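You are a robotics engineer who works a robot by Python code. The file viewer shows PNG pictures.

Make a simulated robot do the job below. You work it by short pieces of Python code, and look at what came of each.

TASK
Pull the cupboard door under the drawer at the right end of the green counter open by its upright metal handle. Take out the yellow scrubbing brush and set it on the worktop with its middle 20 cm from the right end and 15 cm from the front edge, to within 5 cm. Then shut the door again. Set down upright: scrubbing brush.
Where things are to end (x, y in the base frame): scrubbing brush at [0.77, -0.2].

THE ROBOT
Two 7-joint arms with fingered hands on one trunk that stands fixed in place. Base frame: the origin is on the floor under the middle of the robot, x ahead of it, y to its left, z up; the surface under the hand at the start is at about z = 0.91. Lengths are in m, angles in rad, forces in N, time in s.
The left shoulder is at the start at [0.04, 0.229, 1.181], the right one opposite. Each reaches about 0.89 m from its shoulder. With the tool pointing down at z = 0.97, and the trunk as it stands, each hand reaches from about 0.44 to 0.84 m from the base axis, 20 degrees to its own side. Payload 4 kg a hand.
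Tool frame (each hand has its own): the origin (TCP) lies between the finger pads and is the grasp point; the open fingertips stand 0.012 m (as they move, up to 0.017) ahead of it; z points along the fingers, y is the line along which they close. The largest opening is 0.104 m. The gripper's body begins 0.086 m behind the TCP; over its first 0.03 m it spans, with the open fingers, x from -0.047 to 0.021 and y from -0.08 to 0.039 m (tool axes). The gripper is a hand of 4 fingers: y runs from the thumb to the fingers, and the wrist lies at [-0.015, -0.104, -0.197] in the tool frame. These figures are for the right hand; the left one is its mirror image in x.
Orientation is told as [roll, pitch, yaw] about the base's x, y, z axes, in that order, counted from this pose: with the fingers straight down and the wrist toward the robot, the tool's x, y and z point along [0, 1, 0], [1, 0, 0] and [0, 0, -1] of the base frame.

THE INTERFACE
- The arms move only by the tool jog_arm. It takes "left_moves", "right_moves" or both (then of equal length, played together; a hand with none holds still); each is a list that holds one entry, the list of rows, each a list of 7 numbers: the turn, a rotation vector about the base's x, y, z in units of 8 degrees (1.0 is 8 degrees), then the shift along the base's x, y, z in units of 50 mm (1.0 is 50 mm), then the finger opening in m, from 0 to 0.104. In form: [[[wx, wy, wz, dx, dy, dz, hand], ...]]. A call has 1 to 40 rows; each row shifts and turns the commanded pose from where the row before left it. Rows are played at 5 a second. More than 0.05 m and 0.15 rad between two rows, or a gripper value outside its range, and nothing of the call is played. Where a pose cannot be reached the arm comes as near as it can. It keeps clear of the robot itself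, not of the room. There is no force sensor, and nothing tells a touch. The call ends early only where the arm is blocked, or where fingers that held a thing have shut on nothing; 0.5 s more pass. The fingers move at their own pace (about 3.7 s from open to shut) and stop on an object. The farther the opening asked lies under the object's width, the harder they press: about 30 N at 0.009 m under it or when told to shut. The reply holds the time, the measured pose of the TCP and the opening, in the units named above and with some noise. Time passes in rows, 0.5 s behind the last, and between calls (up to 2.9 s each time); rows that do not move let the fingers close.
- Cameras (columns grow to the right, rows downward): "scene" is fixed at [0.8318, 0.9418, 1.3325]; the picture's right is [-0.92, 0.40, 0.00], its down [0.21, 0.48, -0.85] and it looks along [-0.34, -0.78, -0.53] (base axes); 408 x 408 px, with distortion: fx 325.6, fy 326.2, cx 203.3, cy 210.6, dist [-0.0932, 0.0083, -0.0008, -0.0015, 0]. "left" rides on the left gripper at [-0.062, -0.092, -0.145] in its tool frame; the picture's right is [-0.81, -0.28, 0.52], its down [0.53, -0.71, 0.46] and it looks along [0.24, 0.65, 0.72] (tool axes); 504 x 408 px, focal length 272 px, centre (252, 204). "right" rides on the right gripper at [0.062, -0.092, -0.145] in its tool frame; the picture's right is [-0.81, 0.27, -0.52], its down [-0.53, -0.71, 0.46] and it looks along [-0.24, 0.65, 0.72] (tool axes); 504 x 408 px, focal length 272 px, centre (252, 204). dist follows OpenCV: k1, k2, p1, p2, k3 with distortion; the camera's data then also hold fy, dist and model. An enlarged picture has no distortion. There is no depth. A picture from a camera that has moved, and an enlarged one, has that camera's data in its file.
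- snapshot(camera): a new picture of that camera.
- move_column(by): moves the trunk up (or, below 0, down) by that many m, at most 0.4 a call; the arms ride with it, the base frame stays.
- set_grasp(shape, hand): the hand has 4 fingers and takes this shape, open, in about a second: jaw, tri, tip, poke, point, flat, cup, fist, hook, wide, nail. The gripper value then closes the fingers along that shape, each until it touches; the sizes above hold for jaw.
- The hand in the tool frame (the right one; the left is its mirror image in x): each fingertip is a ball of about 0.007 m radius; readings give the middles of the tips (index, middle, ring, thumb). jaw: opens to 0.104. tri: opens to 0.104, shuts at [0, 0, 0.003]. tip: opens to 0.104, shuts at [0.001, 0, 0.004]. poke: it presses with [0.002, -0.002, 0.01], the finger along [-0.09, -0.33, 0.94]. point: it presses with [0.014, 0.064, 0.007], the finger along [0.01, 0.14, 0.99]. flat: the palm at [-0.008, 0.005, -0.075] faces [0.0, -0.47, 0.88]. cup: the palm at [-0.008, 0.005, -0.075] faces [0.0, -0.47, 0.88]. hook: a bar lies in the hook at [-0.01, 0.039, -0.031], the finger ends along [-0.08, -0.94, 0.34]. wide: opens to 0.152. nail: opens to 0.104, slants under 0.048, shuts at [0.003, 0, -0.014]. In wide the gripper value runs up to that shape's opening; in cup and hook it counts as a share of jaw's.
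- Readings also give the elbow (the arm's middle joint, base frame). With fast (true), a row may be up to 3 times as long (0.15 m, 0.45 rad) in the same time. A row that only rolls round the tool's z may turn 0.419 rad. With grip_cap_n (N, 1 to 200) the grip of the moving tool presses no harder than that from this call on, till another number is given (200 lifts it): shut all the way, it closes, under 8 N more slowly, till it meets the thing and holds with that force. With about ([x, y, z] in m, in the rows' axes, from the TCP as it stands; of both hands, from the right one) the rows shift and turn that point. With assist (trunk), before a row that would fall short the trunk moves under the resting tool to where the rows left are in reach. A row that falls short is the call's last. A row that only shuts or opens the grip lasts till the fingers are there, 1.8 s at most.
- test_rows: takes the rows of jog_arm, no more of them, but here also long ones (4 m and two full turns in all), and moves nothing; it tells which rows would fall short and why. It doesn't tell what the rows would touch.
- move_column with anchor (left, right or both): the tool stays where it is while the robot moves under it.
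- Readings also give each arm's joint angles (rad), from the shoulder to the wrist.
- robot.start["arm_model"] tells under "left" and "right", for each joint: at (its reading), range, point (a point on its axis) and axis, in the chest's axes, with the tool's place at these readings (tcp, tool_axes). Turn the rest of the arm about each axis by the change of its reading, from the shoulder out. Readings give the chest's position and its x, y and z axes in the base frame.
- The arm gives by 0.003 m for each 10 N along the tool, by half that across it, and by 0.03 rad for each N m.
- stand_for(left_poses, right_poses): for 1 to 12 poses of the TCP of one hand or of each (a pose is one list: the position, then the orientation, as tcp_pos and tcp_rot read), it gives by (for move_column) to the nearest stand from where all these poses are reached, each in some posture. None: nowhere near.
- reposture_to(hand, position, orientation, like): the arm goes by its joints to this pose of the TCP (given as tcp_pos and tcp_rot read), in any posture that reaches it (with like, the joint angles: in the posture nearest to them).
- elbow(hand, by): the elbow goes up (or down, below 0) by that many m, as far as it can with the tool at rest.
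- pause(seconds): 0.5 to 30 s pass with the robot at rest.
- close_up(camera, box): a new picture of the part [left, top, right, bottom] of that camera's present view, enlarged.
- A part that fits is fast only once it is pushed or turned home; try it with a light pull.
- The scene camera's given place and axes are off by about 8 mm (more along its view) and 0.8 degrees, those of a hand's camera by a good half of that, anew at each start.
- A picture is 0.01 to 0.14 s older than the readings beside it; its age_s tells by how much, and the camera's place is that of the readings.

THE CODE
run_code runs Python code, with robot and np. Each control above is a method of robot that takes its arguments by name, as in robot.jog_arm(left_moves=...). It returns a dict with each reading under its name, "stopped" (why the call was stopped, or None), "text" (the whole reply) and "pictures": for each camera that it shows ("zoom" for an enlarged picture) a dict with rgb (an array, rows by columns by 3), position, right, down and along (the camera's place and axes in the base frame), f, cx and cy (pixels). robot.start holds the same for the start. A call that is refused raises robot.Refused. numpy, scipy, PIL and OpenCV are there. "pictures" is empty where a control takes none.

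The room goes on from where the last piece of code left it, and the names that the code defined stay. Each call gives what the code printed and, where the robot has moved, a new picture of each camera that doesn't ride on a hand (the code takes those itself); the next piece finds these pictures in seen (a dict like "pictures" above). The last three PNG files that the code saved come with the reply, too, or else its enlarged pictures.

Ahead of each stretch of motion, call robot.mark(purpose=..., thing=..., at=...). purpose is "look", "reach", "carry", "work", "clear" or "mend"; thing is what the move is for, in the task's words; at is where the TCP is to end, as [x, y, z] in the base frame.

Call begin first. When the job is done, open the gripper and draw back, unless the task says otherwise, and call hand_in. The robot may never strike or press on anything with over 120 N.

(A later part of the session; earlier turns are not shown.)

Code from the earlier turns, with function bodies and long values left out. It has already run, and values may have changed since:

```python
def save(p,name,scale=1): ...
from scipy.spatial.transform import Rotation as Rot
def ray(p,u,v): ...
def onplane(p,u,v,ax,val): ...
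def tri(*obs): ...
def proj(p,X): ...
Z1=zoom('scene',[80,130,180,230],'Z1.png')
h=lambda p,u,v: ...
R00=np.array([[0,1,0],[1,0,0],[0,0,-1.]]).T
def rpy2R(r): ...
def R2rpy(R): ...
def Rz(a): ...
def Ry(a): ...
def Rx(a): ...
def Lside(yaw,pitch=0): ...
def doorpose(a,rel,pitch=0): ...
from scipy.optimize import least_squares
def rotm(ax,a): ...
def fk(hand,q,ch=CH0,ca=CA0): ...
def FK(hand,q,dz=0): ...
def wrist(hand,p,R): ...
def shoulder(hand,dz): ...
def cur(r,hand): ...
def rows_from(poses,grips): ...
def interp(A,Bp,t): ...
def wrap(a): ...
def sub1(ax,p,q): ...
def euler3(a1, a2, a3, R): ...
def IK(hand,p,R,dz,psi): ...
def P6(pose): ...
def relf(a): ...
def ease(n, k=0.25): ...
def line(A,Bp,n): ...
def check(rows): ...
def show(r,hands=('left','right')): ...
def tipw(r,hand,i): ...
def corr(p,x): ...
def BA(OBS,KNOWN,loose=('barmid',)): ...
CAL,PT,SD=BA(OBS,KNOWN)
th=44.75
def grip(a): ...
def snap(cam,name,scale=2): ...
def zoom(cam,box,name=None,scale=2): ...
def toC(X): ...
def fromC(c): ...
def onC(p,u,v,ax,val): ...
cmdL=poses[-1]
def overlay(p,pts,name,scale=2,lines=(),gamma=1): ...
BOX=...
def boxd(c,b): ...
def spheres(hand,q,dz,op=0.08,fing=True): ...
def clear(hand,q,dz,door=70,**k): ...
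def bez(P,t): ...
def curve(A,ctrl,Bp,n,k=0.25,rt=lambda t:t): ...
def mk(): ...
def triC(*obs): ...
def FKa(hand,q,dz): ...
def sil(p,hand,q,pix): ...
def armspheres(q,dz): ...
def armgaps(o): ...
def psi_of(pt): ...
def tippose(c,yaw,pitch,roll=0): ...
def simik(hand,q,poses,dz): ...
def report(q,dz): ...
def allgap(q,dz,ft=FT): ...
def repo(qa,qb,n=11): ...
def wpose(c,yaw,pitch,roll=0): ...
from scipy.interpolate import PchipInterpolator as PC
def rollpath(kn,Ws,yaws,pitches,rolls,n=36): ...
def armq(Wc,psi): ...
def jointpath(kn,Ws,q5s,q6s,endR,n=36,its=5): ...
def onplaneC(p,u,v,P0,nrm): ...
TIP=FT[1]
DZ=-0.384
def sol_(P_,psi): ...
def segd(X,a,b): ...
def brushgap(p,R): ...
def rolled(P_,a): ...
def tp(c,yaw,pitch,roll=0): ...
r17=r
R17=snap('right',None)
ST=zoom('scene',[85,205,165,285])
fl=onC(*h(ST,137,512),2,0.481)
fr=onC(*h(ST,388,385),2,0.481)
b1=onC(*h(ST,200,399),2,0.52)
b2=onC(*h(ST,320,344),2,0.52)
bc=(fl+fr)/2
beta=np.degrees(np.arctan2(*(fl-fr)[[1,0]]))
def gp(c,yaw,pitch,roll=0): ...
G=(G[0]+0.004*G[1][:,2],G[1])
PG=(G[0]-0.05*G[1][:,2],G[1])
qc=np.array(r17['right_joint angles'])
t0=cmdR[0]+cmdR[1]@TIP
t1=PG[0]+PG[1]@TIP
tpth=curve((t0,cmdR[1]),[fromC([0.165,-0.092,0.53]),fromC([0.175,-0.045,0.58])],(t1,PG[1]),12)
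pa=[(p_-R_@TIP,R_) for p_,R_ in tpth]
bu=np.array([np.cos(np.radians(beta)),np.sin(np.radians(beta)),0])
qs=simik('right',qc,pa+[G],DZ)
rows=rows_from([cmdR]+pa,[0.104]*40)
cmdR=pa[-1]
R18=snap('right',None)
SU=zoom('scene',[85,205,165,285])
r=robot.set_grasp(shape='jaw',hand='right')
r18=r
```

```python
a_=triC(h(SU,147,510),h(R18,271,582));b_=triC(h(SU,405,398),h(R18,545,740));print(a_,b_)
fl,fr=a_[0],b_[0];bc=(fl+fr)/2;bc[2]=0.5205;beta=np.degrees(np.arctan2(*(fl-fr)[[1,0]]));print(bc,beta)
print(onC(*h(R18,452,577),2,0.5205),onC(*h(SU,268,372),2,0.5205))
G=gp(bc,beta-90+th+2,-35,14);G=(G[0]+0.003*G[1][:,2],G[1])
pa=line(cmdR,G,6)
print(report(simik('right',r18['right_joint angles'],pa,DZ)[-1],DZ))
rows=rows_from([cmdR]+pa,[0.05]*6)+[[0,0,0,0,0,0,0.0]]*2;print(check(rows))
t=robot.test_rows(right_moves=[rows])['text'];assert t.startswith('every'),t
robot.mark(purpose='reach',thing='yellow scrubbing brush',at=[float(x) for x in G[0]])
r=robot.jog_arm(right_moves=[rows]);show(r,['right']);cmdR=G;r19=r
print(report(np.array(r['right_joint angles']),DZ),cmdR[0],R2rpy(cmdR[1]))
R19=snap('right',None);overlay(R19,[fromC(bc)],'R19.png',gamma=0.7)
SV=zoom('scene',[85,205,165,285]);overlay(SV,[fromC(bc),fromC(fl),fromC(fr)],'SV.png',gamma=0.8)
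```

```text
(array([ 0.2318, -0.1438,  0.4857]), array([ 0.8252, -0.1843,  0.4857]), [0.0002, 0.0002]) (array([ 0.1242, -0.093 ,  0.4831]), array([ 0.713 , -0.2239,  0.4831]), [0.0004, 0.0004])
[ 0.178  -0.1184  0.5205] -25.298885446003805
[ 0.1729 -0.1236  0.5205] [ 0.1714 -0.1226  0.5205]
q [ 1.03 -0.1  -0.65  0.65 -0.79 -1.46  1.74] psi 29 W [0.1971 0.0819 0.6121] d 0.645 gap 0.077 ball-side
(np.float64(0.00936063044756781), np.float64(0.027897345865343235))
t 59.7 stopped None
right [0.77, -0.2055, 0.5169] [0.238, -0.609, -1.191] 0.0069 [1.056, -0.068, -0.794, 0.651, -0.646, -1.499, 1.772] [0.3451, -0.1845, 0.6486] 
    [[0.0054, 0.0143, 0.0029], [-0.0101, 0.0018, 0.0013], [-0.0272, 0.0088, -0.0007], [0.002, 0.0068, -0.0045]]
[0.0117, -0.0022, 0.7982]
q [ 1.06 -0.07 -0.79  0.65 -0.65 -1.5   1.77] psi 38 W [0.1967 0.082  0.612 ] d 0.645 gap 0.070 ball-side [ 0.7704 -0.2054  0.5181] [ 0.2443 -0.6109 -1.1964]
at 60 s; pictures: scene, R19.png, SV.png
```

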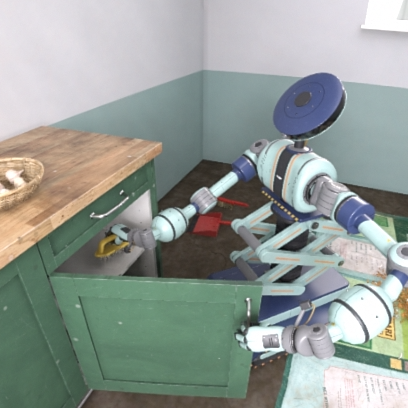

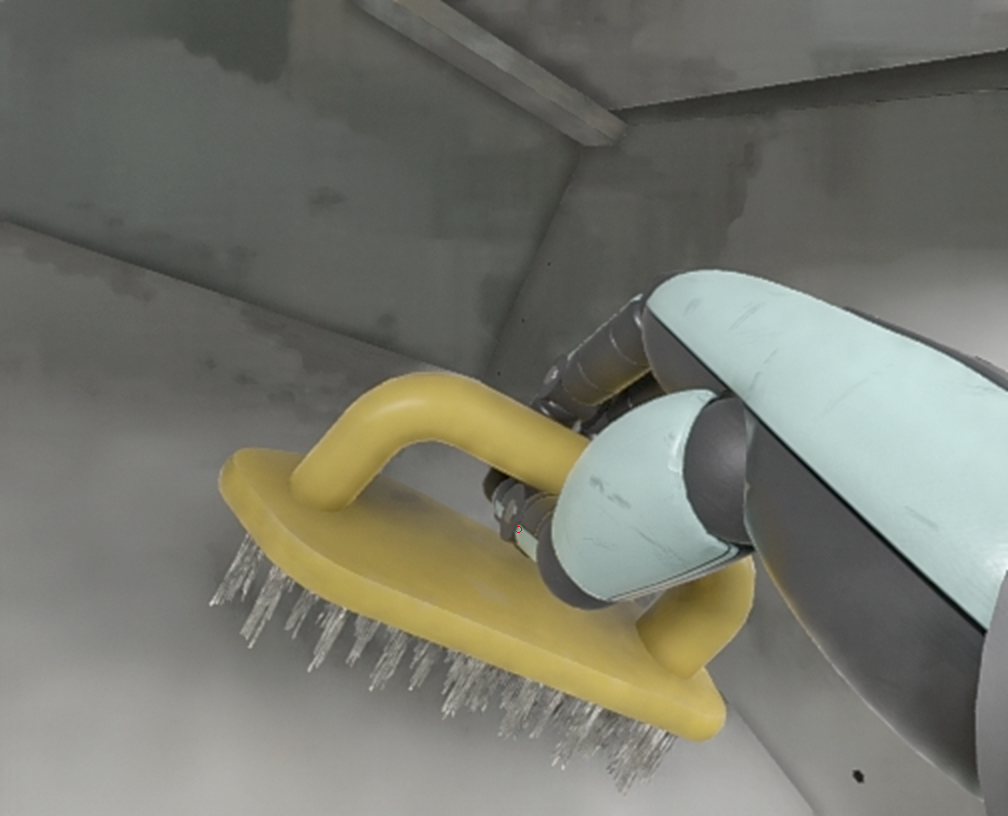

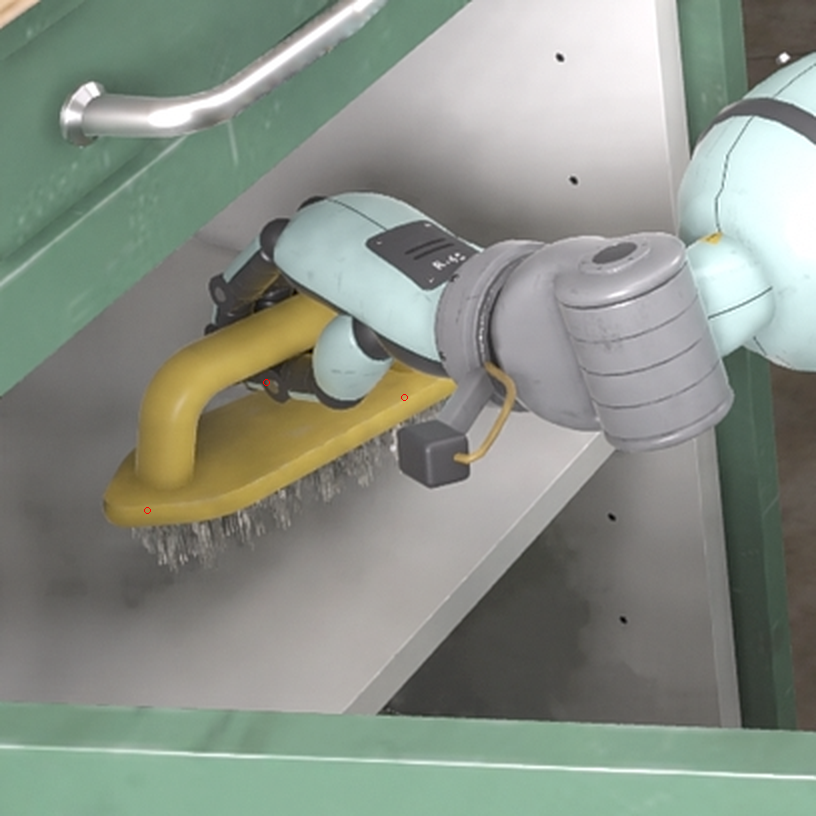

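```python
# rigid model of the brush from the free-standing views
M={'lf':triC(h(SU,147,510),h(R18,271,582))[0],'rf':triC(h(SU,405,398),h(R18,545,740))[0],'tip':triC(h(SU,87,540),h(R18,219,560))[0]}
print(M)
print('now lf',triC(h(SV,165,472),h(R19,320,487)),'tip',triC(h(SV,106,502),h(R19,235,455)))
print('bristles before',[onC(*h(R18,*uv),2,0.444) for uv in ((204,660),(216,687),(254,717),(302,738),(350,769),(396,794))])
obj=[fromC(M[k]) for k in ('lf','rf','tip')]+[fromC(onC(*h(R18,*uv),2,0.444)) for uv in ((204,660),(216,687),(254,717),(302,738),(350,769),(396,794))]
img=[(320,487),(670,648),(235,455),(212,604),(247,646),(311,671),(373,690),(446,716),(505,738)]
c0=fromC([*bc[:2],0.48])
def res(x):
    Rm=Rot.from_rotvec(x[:3]).as_matrix();T=lambda X:c0+Rm@(X-c0)+x[3:]
    o=[2*proj(corr(R19,CAL),T(X))-uv for X,uv in zip(obj,img)]
    o+=[2*proj(corr(SV,CAL),T(obj[0]))-(165,472),2*proj(corr(SV,CAL),T(obj[2]))-(106,502)]
    return np.concatenate(o)
so=least_squares(res,np.zeros(6),loss='soft_l1',f_scale=3);print(np.round(so.fun))
Rb=Rz(th+beta);print('rot in brush axes',np.degrees(Rb.T@so.x[:3]),'shift',Rb.T@so.x[3:])
```

```text
{'lf': array([ 0.2318, -0.1438,  0.4857]), 'rf': array([ 0.1242, -0.093 ,  0.4831]), 'tip': array([ 0.2526, -0.1578,  0.4805])}
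now lf (array([ 0.2388, -0.1235,  0.5175]), array([ 0.8159, -0.1649,  0.5175]), [0.0004, 0.0004]) tip (array([ 0.2611, -0.1353,  0.515 ]), array([ 0.84  , -0.1576,  0.515 ]), [0.0003, 0.0003])
bristles before [array([ 0.2453, -0.1424,  0.444 ]), array([ 0.2378, -0.1309,  0.444 ]), array([ 0.2216, -0.1204,  0.444 ]), array([ 0.2031, -0.1143,  0.444 ]), array([ 0.1842, -0.1044,  0.444 ]), array([ 0.1666, -0.0968,  0.444 ])]
[ 2. -0. -0.  1. -2.  4.  1.  1. -3. -8. -1. -0.  5. -1.  0.  1. -0. -1. -1. -3.  1.  1.]
rot in brush axes [ 3.0987 -4.3408  8.9443] shift [-0.0013  0.0114  0.0272]
at 60 s; pictures: none, as the robot has not moved
```

```python
pG,RG=cur(r19,'right')
Rm=Rot.from_rotvec(so.x[:3]).as_matrix()
def T(X): return c0+Rm@(X-c0)+so.x[3:]
cb=fromC([0.1725,-0.122,0.444])
BR=[RG.T@(T(cb+Rb@np.array(v))-pG) for v in ([0,0,0],[0.075,0.015,0],[0.075,-0.015,0],[-0.08,0.028,0],[-0.08,-0.028,0],[0.09,0,0.035],[-0.08,-0.028,0.035],[0.05,-0.028,0.035],[0.05,-0.028,0],[0.06,0,0.086],[-0.06,0,0.086])]
def loadgap(p,R):
    return min((round(float(boxd(toC(p+R@b),bx)),3),i,bn) for i,b in enumerate(BR+[np.array([0,0.055,-0.04]),np.array([-0.03,0.055,-0.04])]) for bn,bx in BOX.items())
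lev=Rot.from_rotvec(-Rb@np.radians([3.1,-4.3,0])).as_matrix()
def carrypath(kn,Cs,yaws,n):
    from scipy.interpolate import CubicSpline
    fC=PC(kn,np.array(Cs));fy=PC(kn,yaws);out=[]
    for t in ease(n,0.15):
        L=Rot.from_rotvec(Rot.from_matrix(lev).as_rotvec()*min(1,t*3)).as_matrix()
        out.append((fromC(fC(t)),Rz(float(fy(t)))@L@G[1]))
    return out
Rpl=Rz(0)@lev@G[1];ppl=np.array([0.77,-0.2,0.9095])-Rpl@BR[0];print('place tcp',ppl,toC(ppl))
cp=toC(ppl)
kn=[0,0.14,0.3,0.48,0.66,0.83,1]
pa=carrypath(kn,[toC(G[0]),[0.195,0.02,0.53],[0.225,0.15,0.61],[0.235,0.18,0.79],[0.225,0.16,0.97],[0.2,0.035,1.04],[cp[0],cp[1],cp[2]+0.035]],[0,22,42,48,42,20,0],40)
qc=np.array(r19['right_joint angles'])
qs=simik('right',qc,pa,DZ)
for q,P_ in list(zip(qs,pa))[1::2]: print(report(q,DZ)[:95],allgap(q,DZ,[]),loadgap(*P_))
rows=rows_from([cmdR]+pa,[0.0]*40);print(check(rows))
print(robot.test_rows(right_moves=[rows])['text'])
print(robot.test_rows(left_moves=[rows_from([cmdL]+[grip(a) for a in np.arange(67.5,-1,-2.5)],[0]*40)])['text'])
```

```text
place tcp [ 0.7767 -0.2045  0.9558] [ 0.1831 -0.1241  0.9558]
q [ 1.02 -0.04 -0.8   0.75 -0.65 -1.52  1.74] psi 38 W [0.1924 0.0931 0.612 ] d 0.636 gap 0.072 (0.072, 'ball', 'side') (0.02, 4, 'shelf')
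q [ 0.93  0.01 -0.83  0.98 -0.65 -1.57  1.66] psi 38 W [0.1787 0.125  0.6126] d 0.611 gap 0.082 (0.082, 'ball', 'side') (0.022, 4, 'shelf')
q [ 0.85  0.05 -0.88  1.23 -0.64 -1.61  1.56] psi 38 W [0.1581 0.1728 0.616 ] d 0.574 gap 0.097 (0.097, 'palm2', 'drawer') (0.027, 4, 'shelf')
q [ 0.79  0.08 -0.94  1.43 -0.64 -1.63  1.47] psi 39 W [0.1379 0.2221 0.6228] d 0.539 gap 0.105 (0.105, 'palm2', 'drawer') (0.047, 4, 'shelf')
q [ 0.77  0.07 -0.99  1.58 -0.62 -1.65  1.38] psi 39 W [0.122  0.2696 0.6428] d 0.507 gap 0.123 (0.123, 'palm2', 'drawer') (0.096, 4, 'shelf')
q [ 0.79  0.04 -1.02  1.7  -0.58 -1.67  1.27] psi 39 W [0.1117 0.3071 0.6763] d 0.482 gap 0.144 (0.144, 'palm2', 'drawer') (0.121, 12, 'drawer')
q [ 0.84  0.01 -1.02  1.76 -0.54 -1.71  1.18] psi 40 W [0.1074 0.3234 0.7161] d 0.468 gap 0.155 (0.135, 'palm2', 'dh') (0.121, 12, 'dh')
q [ 0.93 -0.03 -0.97  1.8  -0.47 -1.76  1.08] psi 40 W [0.1043 0.3313 0.7725] d 0.458 gap 0.150 (0.122, 'palm2', 'dh') (0.095, 12, 'dh')
q [ 1.04 -0.09 -0.9   1.81 -0.41 -1.83  0.98] psi 40 W [0.1024 0.3358 0.8373] d 0.457 gap 0.138 (0.124, 'palm2', 'dh') (0.088, 6, 'dh')
q [ 1.16 -0.15 -0.83  1.77 -0.35 -1.88  0.9 ] psi 40 W [0.1021 0.3366 0.8992] d 0.466 gap 0.132 (0.131, 'palm2', 'top') (0.075, 6, 'dh')
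q [ 1.31 -0.2  -0.75  1.68 -0.32 -1.93  0.84] psi 41 W [0.1034 0.3355 0.9653] d 0.486 gap 0.132 (0.131, 'palm2', 'top') (0.074, 6, 'top')
q [ 1.46 -0.24 -0.67  1.55 -0.3  -1.96  0.8 ] psi 42 W [0.1062 0.3328 1.0264] d 0.514 gap 0.135 (0.118, 'elbow', 'top') (0.068, 4, 'top')
q [ 1.58 -0.25 -0.63  1.43 -0.3  -1.96  0.78] psi 43 W [0.1108 0.3272 1.068 ] d 0.538 gap 0.139 (0.106, 'elbow', 'top') (0.064, 4, 'top')
q [ 1.68 -0.24 -0.61  1.26 -0.32 -1.95  0.79] psi 44 W [0.124  0.3032 1.101 ] d 0.569 gap 0.139 (0.099, 'elbow', 'top') (0.064, 4, 'top')
q [ 1.78 -0.23 -0.6   1.04 -0.37 -1.89  0.83] psi 44 W [0.1439 0.2628 1.1238] d 0.603 gap 0.140 (0.099, 'elbow', 'top') (0.079, 4, 'top')
q [ 1.85 -0.22 -0.6   0.81 -0.41 -1.81  0.89] psi 44 W [0.1633 0.2184 1.1276] d 0.630 gap 0.146 (0.102, 'elbow', 'top') (0.083, 0, 'top')
q [ 1.93 -0.24 -0.6   0.5  -0.44 -1.68  1.  ] psi 43 W [0.1821 0.1683 1.1182] d 0.654 gap 0.164 (0.116, 'elbow', 'top') (0.073, 3, 'top')
q [ 2.04 -0.3  -0.6   0.1  -0.45 -1.5   1.14] psi -137 W [0.1882 0.13   1.0976] d 0.662 gap 0.1 (0.114, 'ball', 'top') (0.056, 0, 'top')
q [ 2.01 -0.27 -0.62  0.1  -0.47 -1.49  1.17] psi -137 W [0.1879 0.1097 1.0811] d 0.662 gap 0.1 (0.093, 'ball', 'top') (0.04, 3, 'top')
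q [ 1.99 -0.26 -0.62  0.1  -0.49 -1.49  1.19] psi -138 W [0.1875 0.0977 1.0706] d 0.662 gap 0.1 (0.081, 'ball', 'top') (0.034, 0, 'top')
(np.float64(0.0335497061815355), np.float64(0.07874856276450082))
right hand would fall short: row 35, 36, 37, 38, 40 (row 35: the arm is stretched; short by 0.024 m and 0.052 rad; the last pose is in reach with the trunk moved by 0.15 m; with assist the robot looks for a place from which the rows are in reach)
right fingertips at the last pose, as now bent (base frame): [[0.788, -0.213, 0.998], [0.77, -0.212, 0.99], [0.757, -0.224, 0.994], [0.78, -0.207, 0.999]]
left hand would fall short: row 17, 18, 19, 20, 21, 22, 23, 24, 25, 26, 27, 28 (row 17: joint 1, 7 at its end (1 is at the shoulder); short by 0.013 m and 0.017 rad; the last pose is in reach with the trunk moved by 0.2 m; with assist the robot looks for a place from which the rows are in reach)
left fingertips at the last pose, as now bent (base frame): [[0.561, -0.198, 0.604], [0.562, -0.186, 0.59], [0.553, -0.176, 0.578], [0.552, -0.198, 0.6]]
at 60 s; pictures: scene
```

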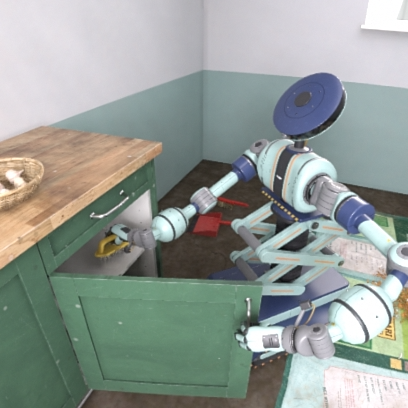

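```python
kn=[0,0.24,0.52,0.76,1]
pa1=carrypath(kn,[toC(G[0]),[0.195,0.01,0.53],[0.222,0.135,0.61],[0.23,0.16,0.77],[0.23,0.16,0.93]],[0,22,42,50,50],24)
qs=simik('right',qc,pa1,DZ)
for q,P_ in list(zip(qs,pa1))[1::2]: print(report(q,DZ)[:95],allgap(q,DZ,[]),loadgap(*P_))
rows1=rows_from([cmdR]+pa1,[0.0]*40);print(check(rows1))
t=robot.test_rows(right_moves=[rows1])['text'];print(t)
A2=(pa1[-1][0]+[0,0,0.085],pa1[-1][1])
for yw in (8,14):
    Rpl=Rz(yw)@lev@G[1];ppl=np.array([0.77,-0.2,0.9095])-Rpl@BR[0]
    pa2=curve(A2,[ppl+[-0.02,0.04,0.07]],(ppl+[0,0,0.02],Rpl),14)+[(ppl,Rpl)]
    for q,P_ in list(zip(simik('right',qs[-1],pa2,-0.3),pa2))[::2]: print(report(q,-0.3)[:95],allgap(q,-0.3,[]),loadgap(*P_))
    print([allgap([x for x in IK('right',ppl,Rpl,-0.3,psi) if x[1][5]<0 and abs(x[1][1])<1.5][0][1],-0.3,[]) for psi in (20,40,60,80)])
```

```text
q [ 1.   -0.03 -0.81  0.8  -0.65 -1.53  1.72] psi 38 W [0.1898 0.0986 0.6119] d 0.632 gap 0.074 (0.074, 'ball', 'side') (0.021, 4, 'shelf')
q [ 0.89  0.03 -0.86  1.1  -0.65 -1.58  1.6 ] psi 38 W [0.1694 0.1448 0.6132] d 0.595 gap 0.091 (0.091, 'ball', 'side') (0.025, 4, 'shelf')
q [ 0.82  0.07 -0.91  1.32 -0.64 -1.61  1.5 ] psi 39 W [0.1484 0.1931 0.6179] d 0.559 gap 0.097 (0.097, 'palm2', 'drawer') (0.034, 4, 'shelf')
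q [ 0.79  0.08 -0.97  1.48 -0.63 -1.62  1.41] psi 40 W [0.1318 0.2368 0.6282] d 0.528 gap 0.107 (0.107, 'palm2', 'drawer') (0.063, 4, 'shelf')
q [ 0.78  0.07 -1.01  1.62 -0.6  -1.64  1.32] psi 40 W [0.1181 0.2775 0.6542] d 0.499 gap 0.123 (0.123, 'palm2', 'drawer') (0.109, 12, 'drawer')
q [ 0.81  0.05 -1.01  1.73 -0.55 -1.66  1.23] psi 40 W [0.1078 0.3026 0.6904] d 0.476 gap 0.137 (0.134, 'palm2', 'dh') (0.111, 12, 'drawer')
q [ 0.88  0.03 -0.98  1.8  -0.47 -1.69  1.12] psi 40 W [0.0995 0.3092 0.7409] d 0.458 gap 0.142 (0.113, 'palm2', 'dh') (0.096, 12, 'dh')
q [ 0.99 -0.01 -0.9   1.84 -0.37 -1.75  1.  ] psi 40 W [0.0931 0.3116 0.8122] d 0.448 gap 0.134 (0.103, 'palm2', 'dh') (0.073, 12, 'dh')
q [ 1.12 -0.07 -0.83  1.82 -0.3  -1.82  0.91] psi 40 W [0.0916 0.3119 0.8807] d 0.455 gap 0.122 (0.111, 'palm2', 'top') (0.056, 6, 'dh')
q [ 1.26 -0.12 -0.75  1.75 -0.25 -1.87  0.84] psi 40 W [0.0916 0.3119 0.9459] d 0.471 gap 0.117 (0.11, 'palm2', 'top') (0.056, 4, 'dh')
q [ 1.38 -0.16 -0.68  1.66 -0.21 -1.89  0.79] psi 40 W [0.0916 0.3119 1.0002] d 0.491 gap 0.118 (0.118, 'elbow', 'side') (0.054, 6, 'top')
q [ 1.43 -0.18 -0.66  1.62 -0.2  -1.9   0.78] psi 41 W [0.0916 0.3119 1.0184] d 0.499 gap 0.120 (0.112, 'elbow', 'top') (0.054, 4, 'top')
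(np.float64(0.03699948326854465), np.float64(0.0799203052572847))
every row is in reach
right fingertips at the last pose, as now bent (base frame): [[0.624, 0.033, 0.937], [0.611, 0.02, 0.93], [0.612, 0.002, 0.933], [0.613, 0.031, 0.938]]
q [ 1.43 -0.18 -0.66  1.62 -0.2  -1.9   0.78] psi 41 W [0.0926 0.3093 1.1035] d 0.500 gap 0.118 (0.078, 'elbow', 'top') (0.078, 4, 'top')
q [ 1.44 -0.15 -0.66  1.57 -0.23 -1.89  0.79] psi 41 W [0.1009 0.288  1.1047] d 0.511 gap 0.110 (0.07, 'elbow', 'top') (0.064, 4, 'top')
q [ 1.47 -0.1  -0.65  1.46 -0.28 -1.86  0.82] psi 41 W [0.1171 0.2482 1.1052] d 0.533 gap 0.099 (0.059, 'elbow', 'top') (0.06, 4, 'top')
q [ 1.5  -0.07 -0.65  1.32 -0.33 -1.82  0.86] psi 41 W [0.1348 0.205  1.1034] d 0.558 gap 0.092 (0.052, 'elbow', 'top') (0.058, 4, 'top')
q [ 1.53 -0.05 -0.65  1.15 -0.38 -1.76  0.93] psi 40 W [0.1534 0.1585 1.0975] d 0.587 gap 0.089 (0.049, 'elbow', 'top') (0.053, 0, 'top')
q [ 1.57 -0.04 -0.66  0.93 -0.43 -1.69  1.02] psi 40 W [0.1719 0.1099 1.0836] d 0.617 gap 0.091 (0.047, 'ball', 'top') (0.039, 0, 'top')
q [ 1.59 -0.05 -0.67  0.81 -0.47 -1.65  1.09] psi 40 W [0.1818 0.0844 1.0671] d 0.631 gap 0.089 (0.033, 'ball', 'top') (0.022, 0, 'top')
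q [ 1.54 -0.03 -0.68  0.85 -0.48 -1.66  1.11] psi 40 W [0.183  0.0818 1.0442] d 0.627 gap 0.072 (0.015, 'ball', 'top') (-0.001, 0, 'top')
[(0.022, 'ball', 'top'), (0.016, 'ball', 'top'), (0.02, 'ball', 'top'), (0.035, 'ball', 'top')]
q [ 1.43 -0.17 -0.66  1.62 -0.2  -1.9   0.78] psi 41 W [0.0924 0.3091 1.1035] d 0.500 gap 0.118 (0.078, 'elbow', 'top') (0.078, 4, 'top')
q [ 1.44 -0.14 -0.65  1.58 -0.22 -1.88  0.79] psi 40 W [0.099  0.2864 1.1047] d 0.509 gap 0.109 (0.069, 'elbow', 'top') (0.064, 4, 'top')
q [ 1.46 -0.09 -0.64  1.48 -0.26 -1.85  0.8 ] psi 40 W [0.1116 0.2449 1.1052] d 0.529 gap 0.098 (0.058, 'elbow', 'top') (0.06, 4, 'top')
q [ 1.48 -0.05 -0.63  1.36 -0.3  -1.8   0.84] psi 39 W [0.1254 0.2009 1.1034] d 0.551 gap 0.090 (0.05, 'elbow', 'top') (0.058, 4, 'top')
q [ 1.51 -0.02 -0.63  1.21 -0.34 -1.73  0.88] psi 39 W [0.1397 0.1547 1.0975] d 0.577 gap 0.085 (0.046, 'elbow', 'top') (0.053, 0, 'top')
q [ 1.53 -0.   -0.64  1.04 -0.39 -1.66  0.95] psi 39 W [0.1539 0.1075 1.0836] d 0.603 gap 0.083 (0.038, 'ball', 'top') (0.039, 0, 'top')
q [ 1.53  0.   -0.64  0.95 -0.42 -1.63  1.01] psi 39 W [0.1614 0.0833 1.0671] d 0.615 gap 0.078 (0.022, 'ball', 'top') (0.022, 0, 'top')
q [ 1.48  0.02 -0.65  0.99 -0.43 -1.63  1.03] psi 39 W [0.1623 0.0808 1.0442] d 0.610 gap 0.062 (0.005, 'ball', 'top') (-0.001, 0, 'top')
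[(0.013, 'ball', 'top'), (0.005, 'ball', 'top'), (0.012, 'ball', 'top'), (0.03, 'ball', 'top')]
at 60 s; pictures: scene
```

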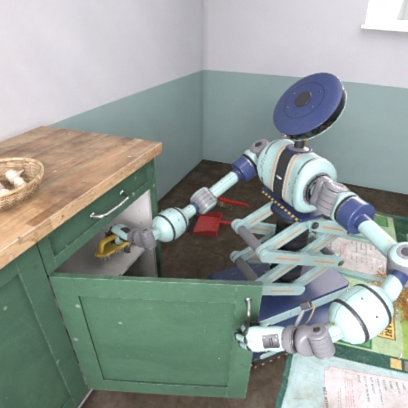

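```python
lev=Rot.from_rotvec(-Rb@np.radians([0,-4.3,0])).as_matrix()
pa1=carrypath(kn,[toC(G[0]),[0.195,0.01,0.53],[0.222,0.135,0.61],[0.23,0.16,0.77],[0.23,0.16,0.93]],[0,22,42,52,54],24)
rows1=rows_from([cmdR]+pa1,[0.0]*40);print(check(rows1),report(simik('right',qc,pa1,DZ)[-1],DZ),min(loadgap(*P_) for P_ in pa1[8:]))
t=robot.test_rows(right_moves=[rows1])['text'];assert t.startswith('every'),t
robot.mark(purpose='carry',thing='yellow scrubbing brush',at=[0.776,-0.204,0.956])
r=robot.jog_arm(right_moves=[rows1]);show(r,['right']);r20=r
assert r['stopped'] is None
r=robot.move_column(by=0.085,anchor='left');show(r);r21=r;print(r['trunk travel left (down, up)'])
R21=snap('right',None);overlay(R21,[fromC([0.1815,-0.1161,0.9095])],'R21.png')
```

```text
(np.float64(0.03699948326854465), np.float64(0.07954687902480004)) q [ 1.44 -0.17 -0.62  1.62 -0.1  -1.89  0.76] psi 39 W [0.084  0.2978 1.0288] d 0.499 gap 0.116 elbow-side (0.051, 6, 'top')
t 65.7 stopped None
right [0.6105, 0.0304, 0.9293] [0.151, -0.606, -0.205] 0.0003 [1.611, 0.023, -0.878, 1.628, 0.234, -1.881, 1.054] [0.3843, -0.2143, 0.8305] 
    [[0.0055, 0.0048, 0.0008], [-0.0103, -0.0058, -0.0014], [-0.027, 0.0002, -0.001], [0.0, 0.0154, -0.0057]]
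[0.0117, -0.0022, 0.7987]
t 67.6 stopped None
left [0.4926, 0.4344, 0.6016] [-0.959, -0.009, -0.091] 0.0001 [1.59, 1.401, -2.149, 1.363, -0.028, 0.859, 2.379] [0.1258, 0.5624, 0.8668] 
    [[-0.0057, 0.0025, 0.0032], [0.0111, 0.0077, 0.0034], [0.0268, 0.0058, -0.0006], [0.0005, -0.0047, 0.0022]]
right [0.6093, 0.0284, 1.0119] [0.152, -0.603, -0.204] 0.0003 [1.616, 0.023, -0.878, 1.627, 0.239, -1.883, 1.058] [0.3843, -0.2118, 0.9137] 
    [[0.0055, 0.0048, 0.0008], [-0.0103, -0.0058, -0.0014], [-0.0269, -0.0013, -0.0017], [0.0, 0.0154, -0.0057]]
[0.0131, -0.0036, 0.8792]
[-0.087, 0.42]
at 68 s; pictures: scene, R21.png
```

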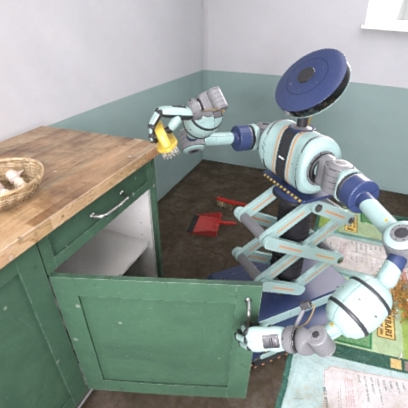

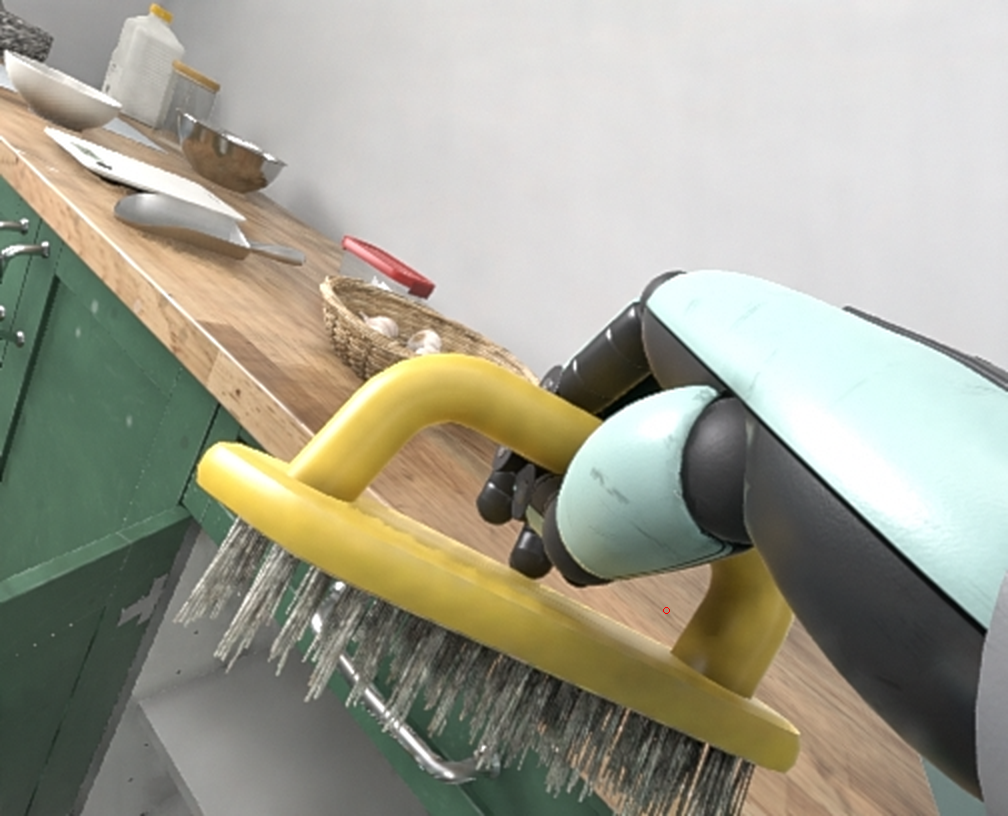

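```python
SW=zoom('scene',[135,95,203,163]);overlay(SW,[cur(r21,'right')[0]],'SW.png')
img=[(325,481),(715,672),(213,445),(176,622),(218,660),(275,672),(308,701)]
p21,R21_=cur(r21,'right')
objt=[RG.T@(T(X)-pG) for X in obj];ct=RG.T@(T(c0)-pG)
def T2(x,Xt): return p21+R21_@(ct+Rot.from_rotvec(x[:3]).as_matrix()@(Xt-ct)+x[3:])
bart=[RG.T@(T(cb+Rb@np.array([v,0,0.0765]))-pG) for v in (0.03,-0.03)]
def res(x):
    o=[2*proj(corr(R21,CAL),T2(x,X))-uv for X,uv in zip(objt[:5],img)]
    a,b=[2*proj(corr(R21,CAL),T2(x,X)) for X in bart];d=(b-a)/np.linalg.norm(b-a)
    o+=[[(np.array(uv)-a)@[-d[1],d[0]] for uv in ((500,402),(570,440))]]
    return np.concatenate(o)
so2=least_squares(res,np.zeros(6),loss='soft_l1',f_scale=3);print(np.round(so2.fun))
Rw=R21_@Rot.from_rotvec(so2.x[:3]).as_matrix()@RG.T@Rm@Rb;print('brush rpy',Rot.from_matrix(Rw).as_euler('xyz',degrees=True))
BR2=[R21_.T@(T2(so2.x,b)-p21) for b in BR];print([R21_@b for b in BR2[:5]]);print('bar in tool',[R21_.T@(T2(so2.x,b)-p21) for b in bart],bart)
overlay(SW,[T2(so2.x,b) for b in BR+bart+objt[:3]],'SW.png')
```

```text
[-5. -5. -1.  1.  1. -2.  3.  1.  0.  3. -0. -0.]
brush rpy [ 9.9533 -1.9944 82.1196]
[array([-0.0352,  0.0045, -0.0337]), array([-0.0396,  0.0807, -0.0285]), array([-0.0103,  0.0768, -0.0337]), array([-0.0735, -0.0711, -0.0316]), array([-0.0188, -0.0783, -0.0413])]
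bar in tool [array([ 0.0325,  0.0044, -0.0443]), array([-0.0272,  0.0065, -0.0495])] [array([ 0.0296,  0.0118, -0.025 ]), array([-0.03  ,  0.0147, -0.0314])]
at 68 s; pictures: SW.png
```

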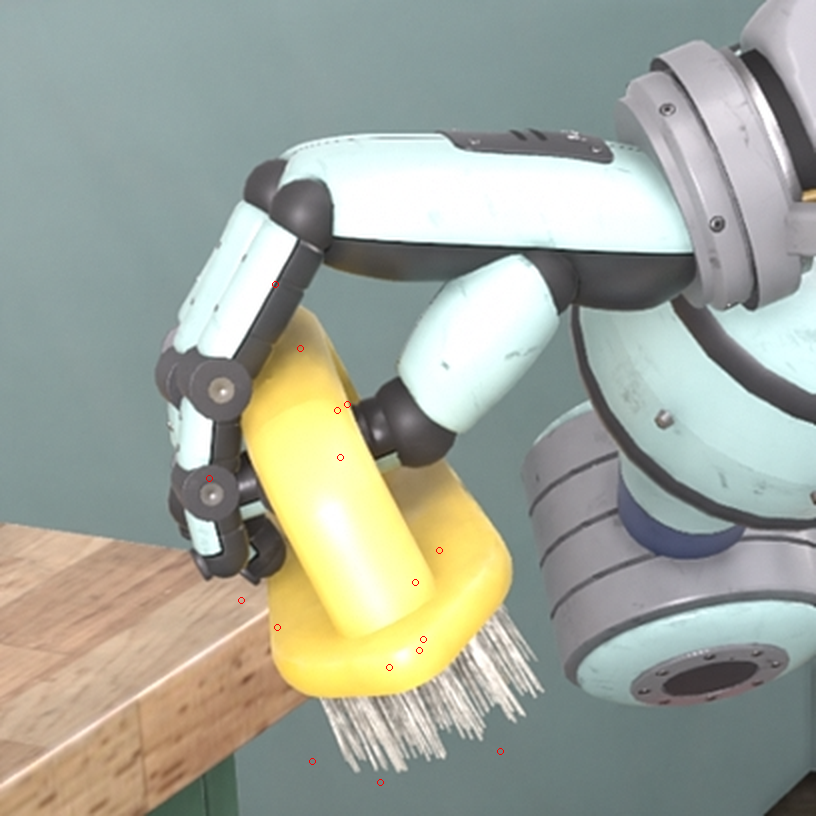

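```python
def res3(x):
    o=[2*proj(corr(SW,CAL),T2(x,objt[0]))-(385,612),2*proj(corr(SW,CAL),T2(x,objt[2]))-(367,655)]
    a,b=[2*proj(corr(SW,CAL),T2(x,X)) for X in bart]
    return np.r_[res(x),np.concatenate(o),a[0]-292]
so2=least_squares(res3,so2.x,loss='soft_l1',f_scale=3);print(np.round(so2.fun))
Rw=R21_@Rot.from_rotvec(so2.x[:3]).as_matrix()@RG.T@Rm@Rb;print('brush rpy',Rot.from_matrix(Rw).as_euler('xyz',degrees=True))
BRold=BR;BR=[R21_.T@(T2(so2.x,b)-p21) for b in BRold];print([R21_@b for b in BR[:5]])
cmdR=cur(r21,'right');qc=np.array(r21['right_joint angles']);DZ=-0.303
Rpl=Rz(8)@Rot.from_rotvec(-Rb@np.radians([0,-5,0])).as_matrix()@G[1]
ppl=np.array([0.77,-0.2,0.9095+0.058])+0.010*(Rz(8)@Rb)[:,1]*-1
pa2=curve(cmdR,[ppl+[-0.02,0.04,0.075]],(ppl,Rpl),16,k=0.35)
for q,P_ in list(zip(simik('right',qc,pa2,DZ),pa2))[1::2]: print(report(q,DZ)[:95],allgap(q,DZ,[]),loadgap(*P_))
rows=rows_from([cmdR]+pa2,[0.0]*40)+[[0,0,0,0,0,0,0.012]];print(check(rows))
t=robot.test_rows(right_moves=[rows])['text'];assert t.startswith('every'),t
assert min(loadgap(*P_)[0] for P_ in pa2)>0.004
robot.mark(purpose='carry',thing='yellow scrubbing brush',at=[float(x) for x in ppl])
r=robot.jog_arm(right_moves=[rows]);show(r,['right']);r22=r;cmdR=pa2[-1];print(ppl)
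R22=snap('right',None);overlay(R22,[[0.77,-0.2,0.9095]],'R22.png')
SX=zoom('scene',[60,85,160,185]);overlay(SX,[[0.77,-0.2,0.9095]],'SX.png')
```

```text
[ -4.  -7.   1.  -1.   8.   3.   4.  -1.  -1.  -5.  -8.  -6.   0. -11.  23.   9.   0.]
brush rpy [20.4898  0.2594 78.3317]
[array([-0.0394,  0.0047, -0.0339]), array([-0.038,  0.081, -0.029]), array([-0.0105,  0.0753, -0.0395]), array([-0.0813, -0.0683, -0.0237]), array([-0.0299, -0.079 , -0.0433])]
q [ 1.62  0.03 -0.88  1.61  0.23 -1.88  1.06] psi 60 W [0.0853 0.2909 1.1127] d 0.502 gap 0.086 (0.044, 'elbow', 'top') (0.095, 4, 'top')
q [ 1.64  0.06 -0.89  1.56  0.21 -1.89  1.06] psi 60 W [0.0929 0.2712 1.1161] d 0.513 gap 0.085 (0.044, 'elbow', 'top') (0.08, 4, 'top')
q [ 1.66  0.08 -0.9   1.45  0.16 -1.88  1.06] psi 61 W [0.1073 0.236  1.1198] d 0.535 gap 0.087 (0.045, 'elbow', 'top') (0.068, 4, 'top')
q [ 1.68  0.1  -0.93  1.3   0.1  -1.85  1.08] psi 61 W [0.1255 0.1926 1.1199] d 0.562 gap 0.090 (0.048, 'elbow', 'top') (0.066, 8, 'top')
q [ 1.7   0.1  -0.96  1.12  0.04 -1.8   1.11] psi 61 W [0.1449 0.1454 1.1131] d 0.592 gap 0.093 (0.05, 'elbow', 'top') (0.059, 8, 'top')
q [ 1.71  0.08 -0.99  0.93 -0.01 -1.74  1.16] psi 61 W [0.1627 0.1024 1.0955] d 0.617 gap 0.095 (0.05, 'elbow', 'top') (0.041, 8, 'top')
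q [ 1.7   0.06 -1.01  0.82 -0.05 -1.71  1.21] psi 61 W [0.1736 0.0803 1.0757] d 0.630 gap 0.095 (0.044, 'ball', 'top') (0.022, 8, 'top')
q [ 1.7   0.05 -1.01  0.79 -0.06 -1.71  1.23] psi 61 W [0.1774 0.0747 1.0671] d 0.633 gap 0.091 (0.037, 'ball', 'top') (0.013, 8, 'top')
(np.float64(0.029257630294349104), np.float64(0.07671435840245022))
t 72.5 stopped None
right [0.7752, -0.2075, 0.968] [0.134, -0.608, -0.989] 0.0064 [1.735, 0.086, -1.15, 0.81, 0.079, -1.712, 1.292] [0.38, -0.2314, 0.9518] 
    [[0.0101, 0.0066, 0.0046], [-0.0098, -0.005, -0.0066], [-0.0271, 0.0053, -0.0024], [0.0, 0.0087, -0.0089]]
[0.0127, -0.0031, 0.8827]
[ 0.7746 -0.2089  0.9675]
at 74 s; pictures: scene, R22.png, SX.png
```

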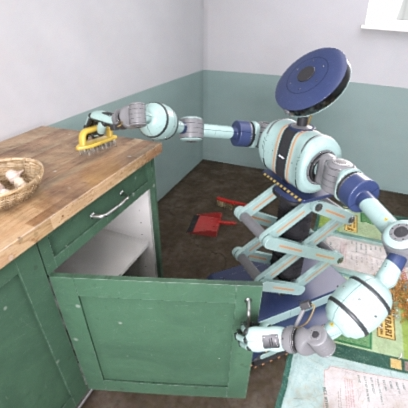

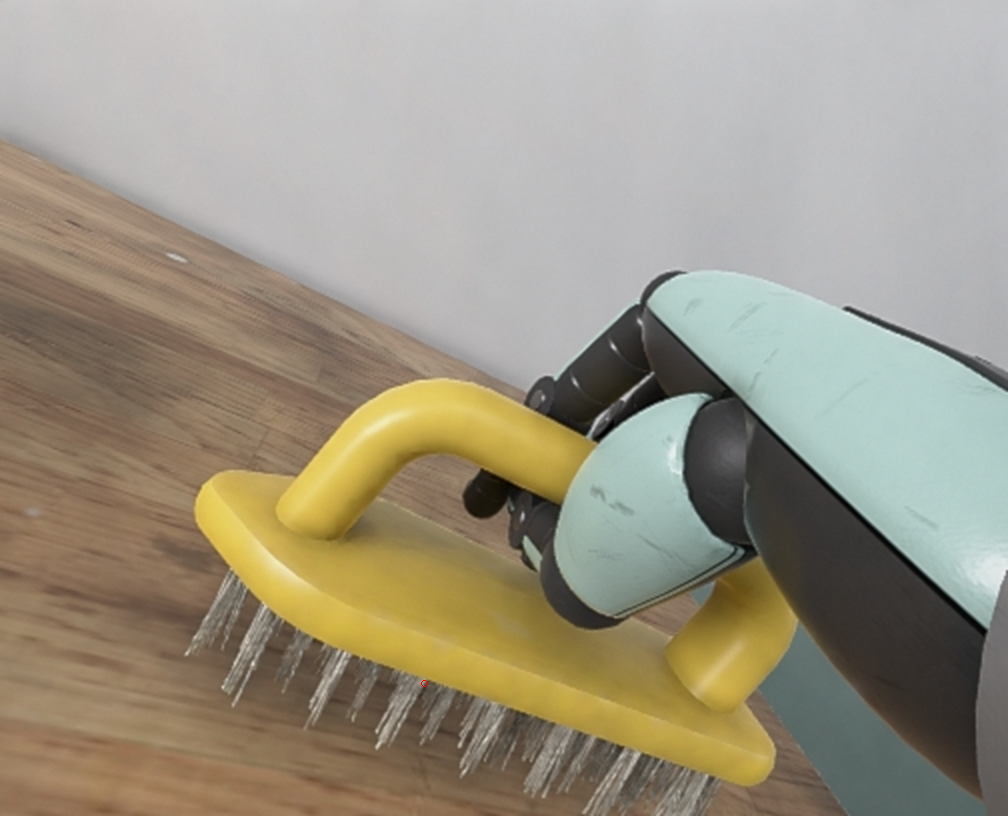

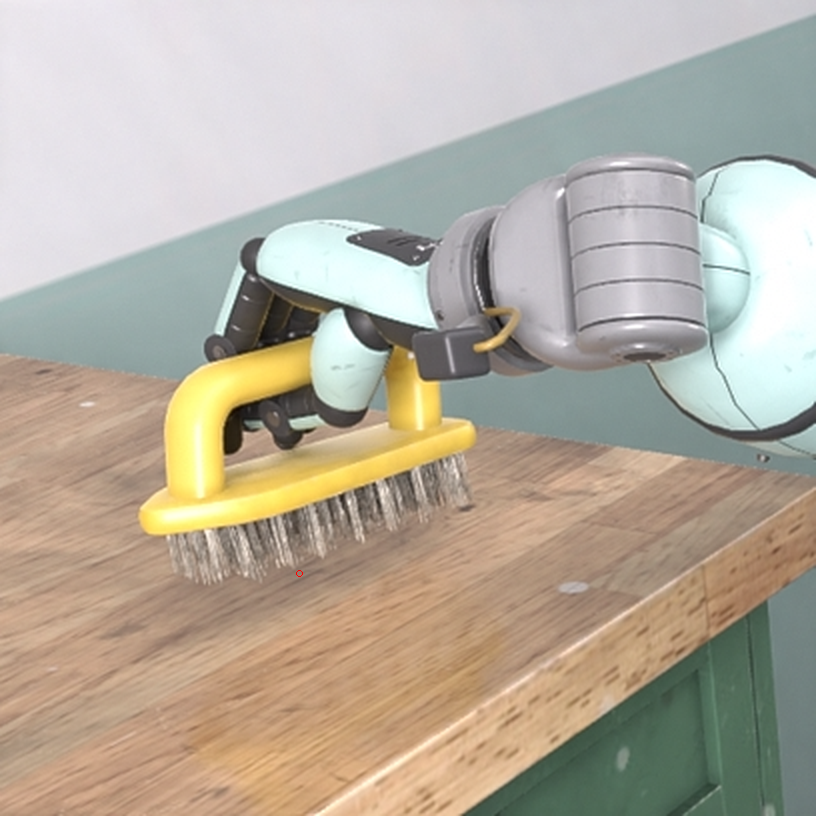

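```python
def fitbrush(obs,x0):
    def TT(x,X): return np.array(x[3:])+Rot.from_rotvec(x[:3]).as_matrix()@(X-cb)
    def rs(x): return np.concatenate([2*proj(corr(p,CAL),TT(x,obj[i]))-uv for p,i,uv in obs])
    so=least_squares(rs,x0,loss='soft_l1',f_scale=3)
    Rw=Rot.from_rotvec(so.x[:3]).as_matrix()@Rb
    print(np.round(so.fun));print('bottom centre',so.x[3:],'rpy',Rot.from_matrix(Rw).as_euler('xyz',degrees=True))
    return so.x[3:],Rw
obs=[(R22,0,(309,517)),(R22,1,(703,679)),(R22,2,(212,478)),(R22,3,(187,655)),(R22,4,(232,703)),(R22,5,(308,727)),(R22,6,(380,748)),(R22,7,(464,775)),(SX,0,(196,490)),(SX,1,(415,422)),(SX,2,(141,508))]
pb,Rw=fitbrush(obs,[0,0,0.3,0.76,-0.19,0.93])
print(triC(h(R22,309,517),h(SX,196,490)),triC(h(R22,703,679),h(SX,415,422)))
```

```text
[  9.  -9.  -2.  -0.   1.   3.  -1.   1.  -7. -10.  -4.   1.   4.  -2.  -0.  -0.  18.   4.   3.  -3.  25.  17.]
bottom centre [ 0.7499 -0.1854  0.9259] rpy [10.7638  0.3595 37.901 ]
(array([ 0.2411, -0.1067,  0.9656]), array([ 0.8057, -0.1514,  0.9656]), [0.004, 0.004]) (array([ 0.1154, -0.0925,  0.962 ]), array([ 0.7064, -0.2298,  0.962 ]), [0.0009, 0.0009])
at 74 s; pictures: none, as the robot has not moved
```

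```python
dn=(ppl+[0.015,-0.011,-0.009],Rpl)
pa=line(cmdR,dn,4);gs=[0.012]*4
for i in range(1,10):
    pa.append((dn[0]+np.array([-0.0005,0.0006,0.0021])*i,Rpl));gs.append(0.014+0.005*i)
print(report(simik('right',r22['right_joint angles'],pa[:4],DZ)[-1],DZ),allgap(simik('right',r22['right_joint angles'],pa[:4],DZ)[-1],DZ,[]))
rows=rows_from([cmdR]+pa,gs)
t=robot.test_rows(right_moves=[rows])['text'];assert t.startswith('every'),t
robot.mark(purpose='carry',thing='yellow scrubbing brush',at=[float(x) for x in dn[0]])
r=robot.jog_arm(right_moves=[rows]);show(r,['right']);r23=r;cmdR=pa[-1];print(cmdR[0])
R23=snap('right',None);overlay(R23,[[0.77,-0.2,0.9095]],'R23.png')
SY=zoom('scene',[60,85,160,185]);overlay(SY,[[0.77,-0.2,0.9095]],'SY.png')
```

```text
q [ 1.74  0.06 -1.15  0.7   0.08 -1.63  1.29] psi 69 W [0.1803 0.0563 1.0581] d 0.641 gap 0.088 ball-drawer (0.035, 'ball', 'top')
t 77.8 stopped None
right [0.7859, -0.2136, 0.9776] [0.133, -0.606, -0.994] 0.0539 [1.772, 0.031, -1.14, 0.661, 0.072, -1.637, 1.271] [0.3757, -0.2111, 0.9644] 
    [[0.0057, 0.0349, 0.0054], [-0.0111, 0.0352, 0.0045], [-0.0282, 0.0356, -0.0003], [0.0008, -0.0364, 0.0031]]
[0.0126, -0.0031, 0.8827]
[ 0.7851 -0.2145  0.9774]
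at 78 s; pictures: scene, R23.png, SY.png
```

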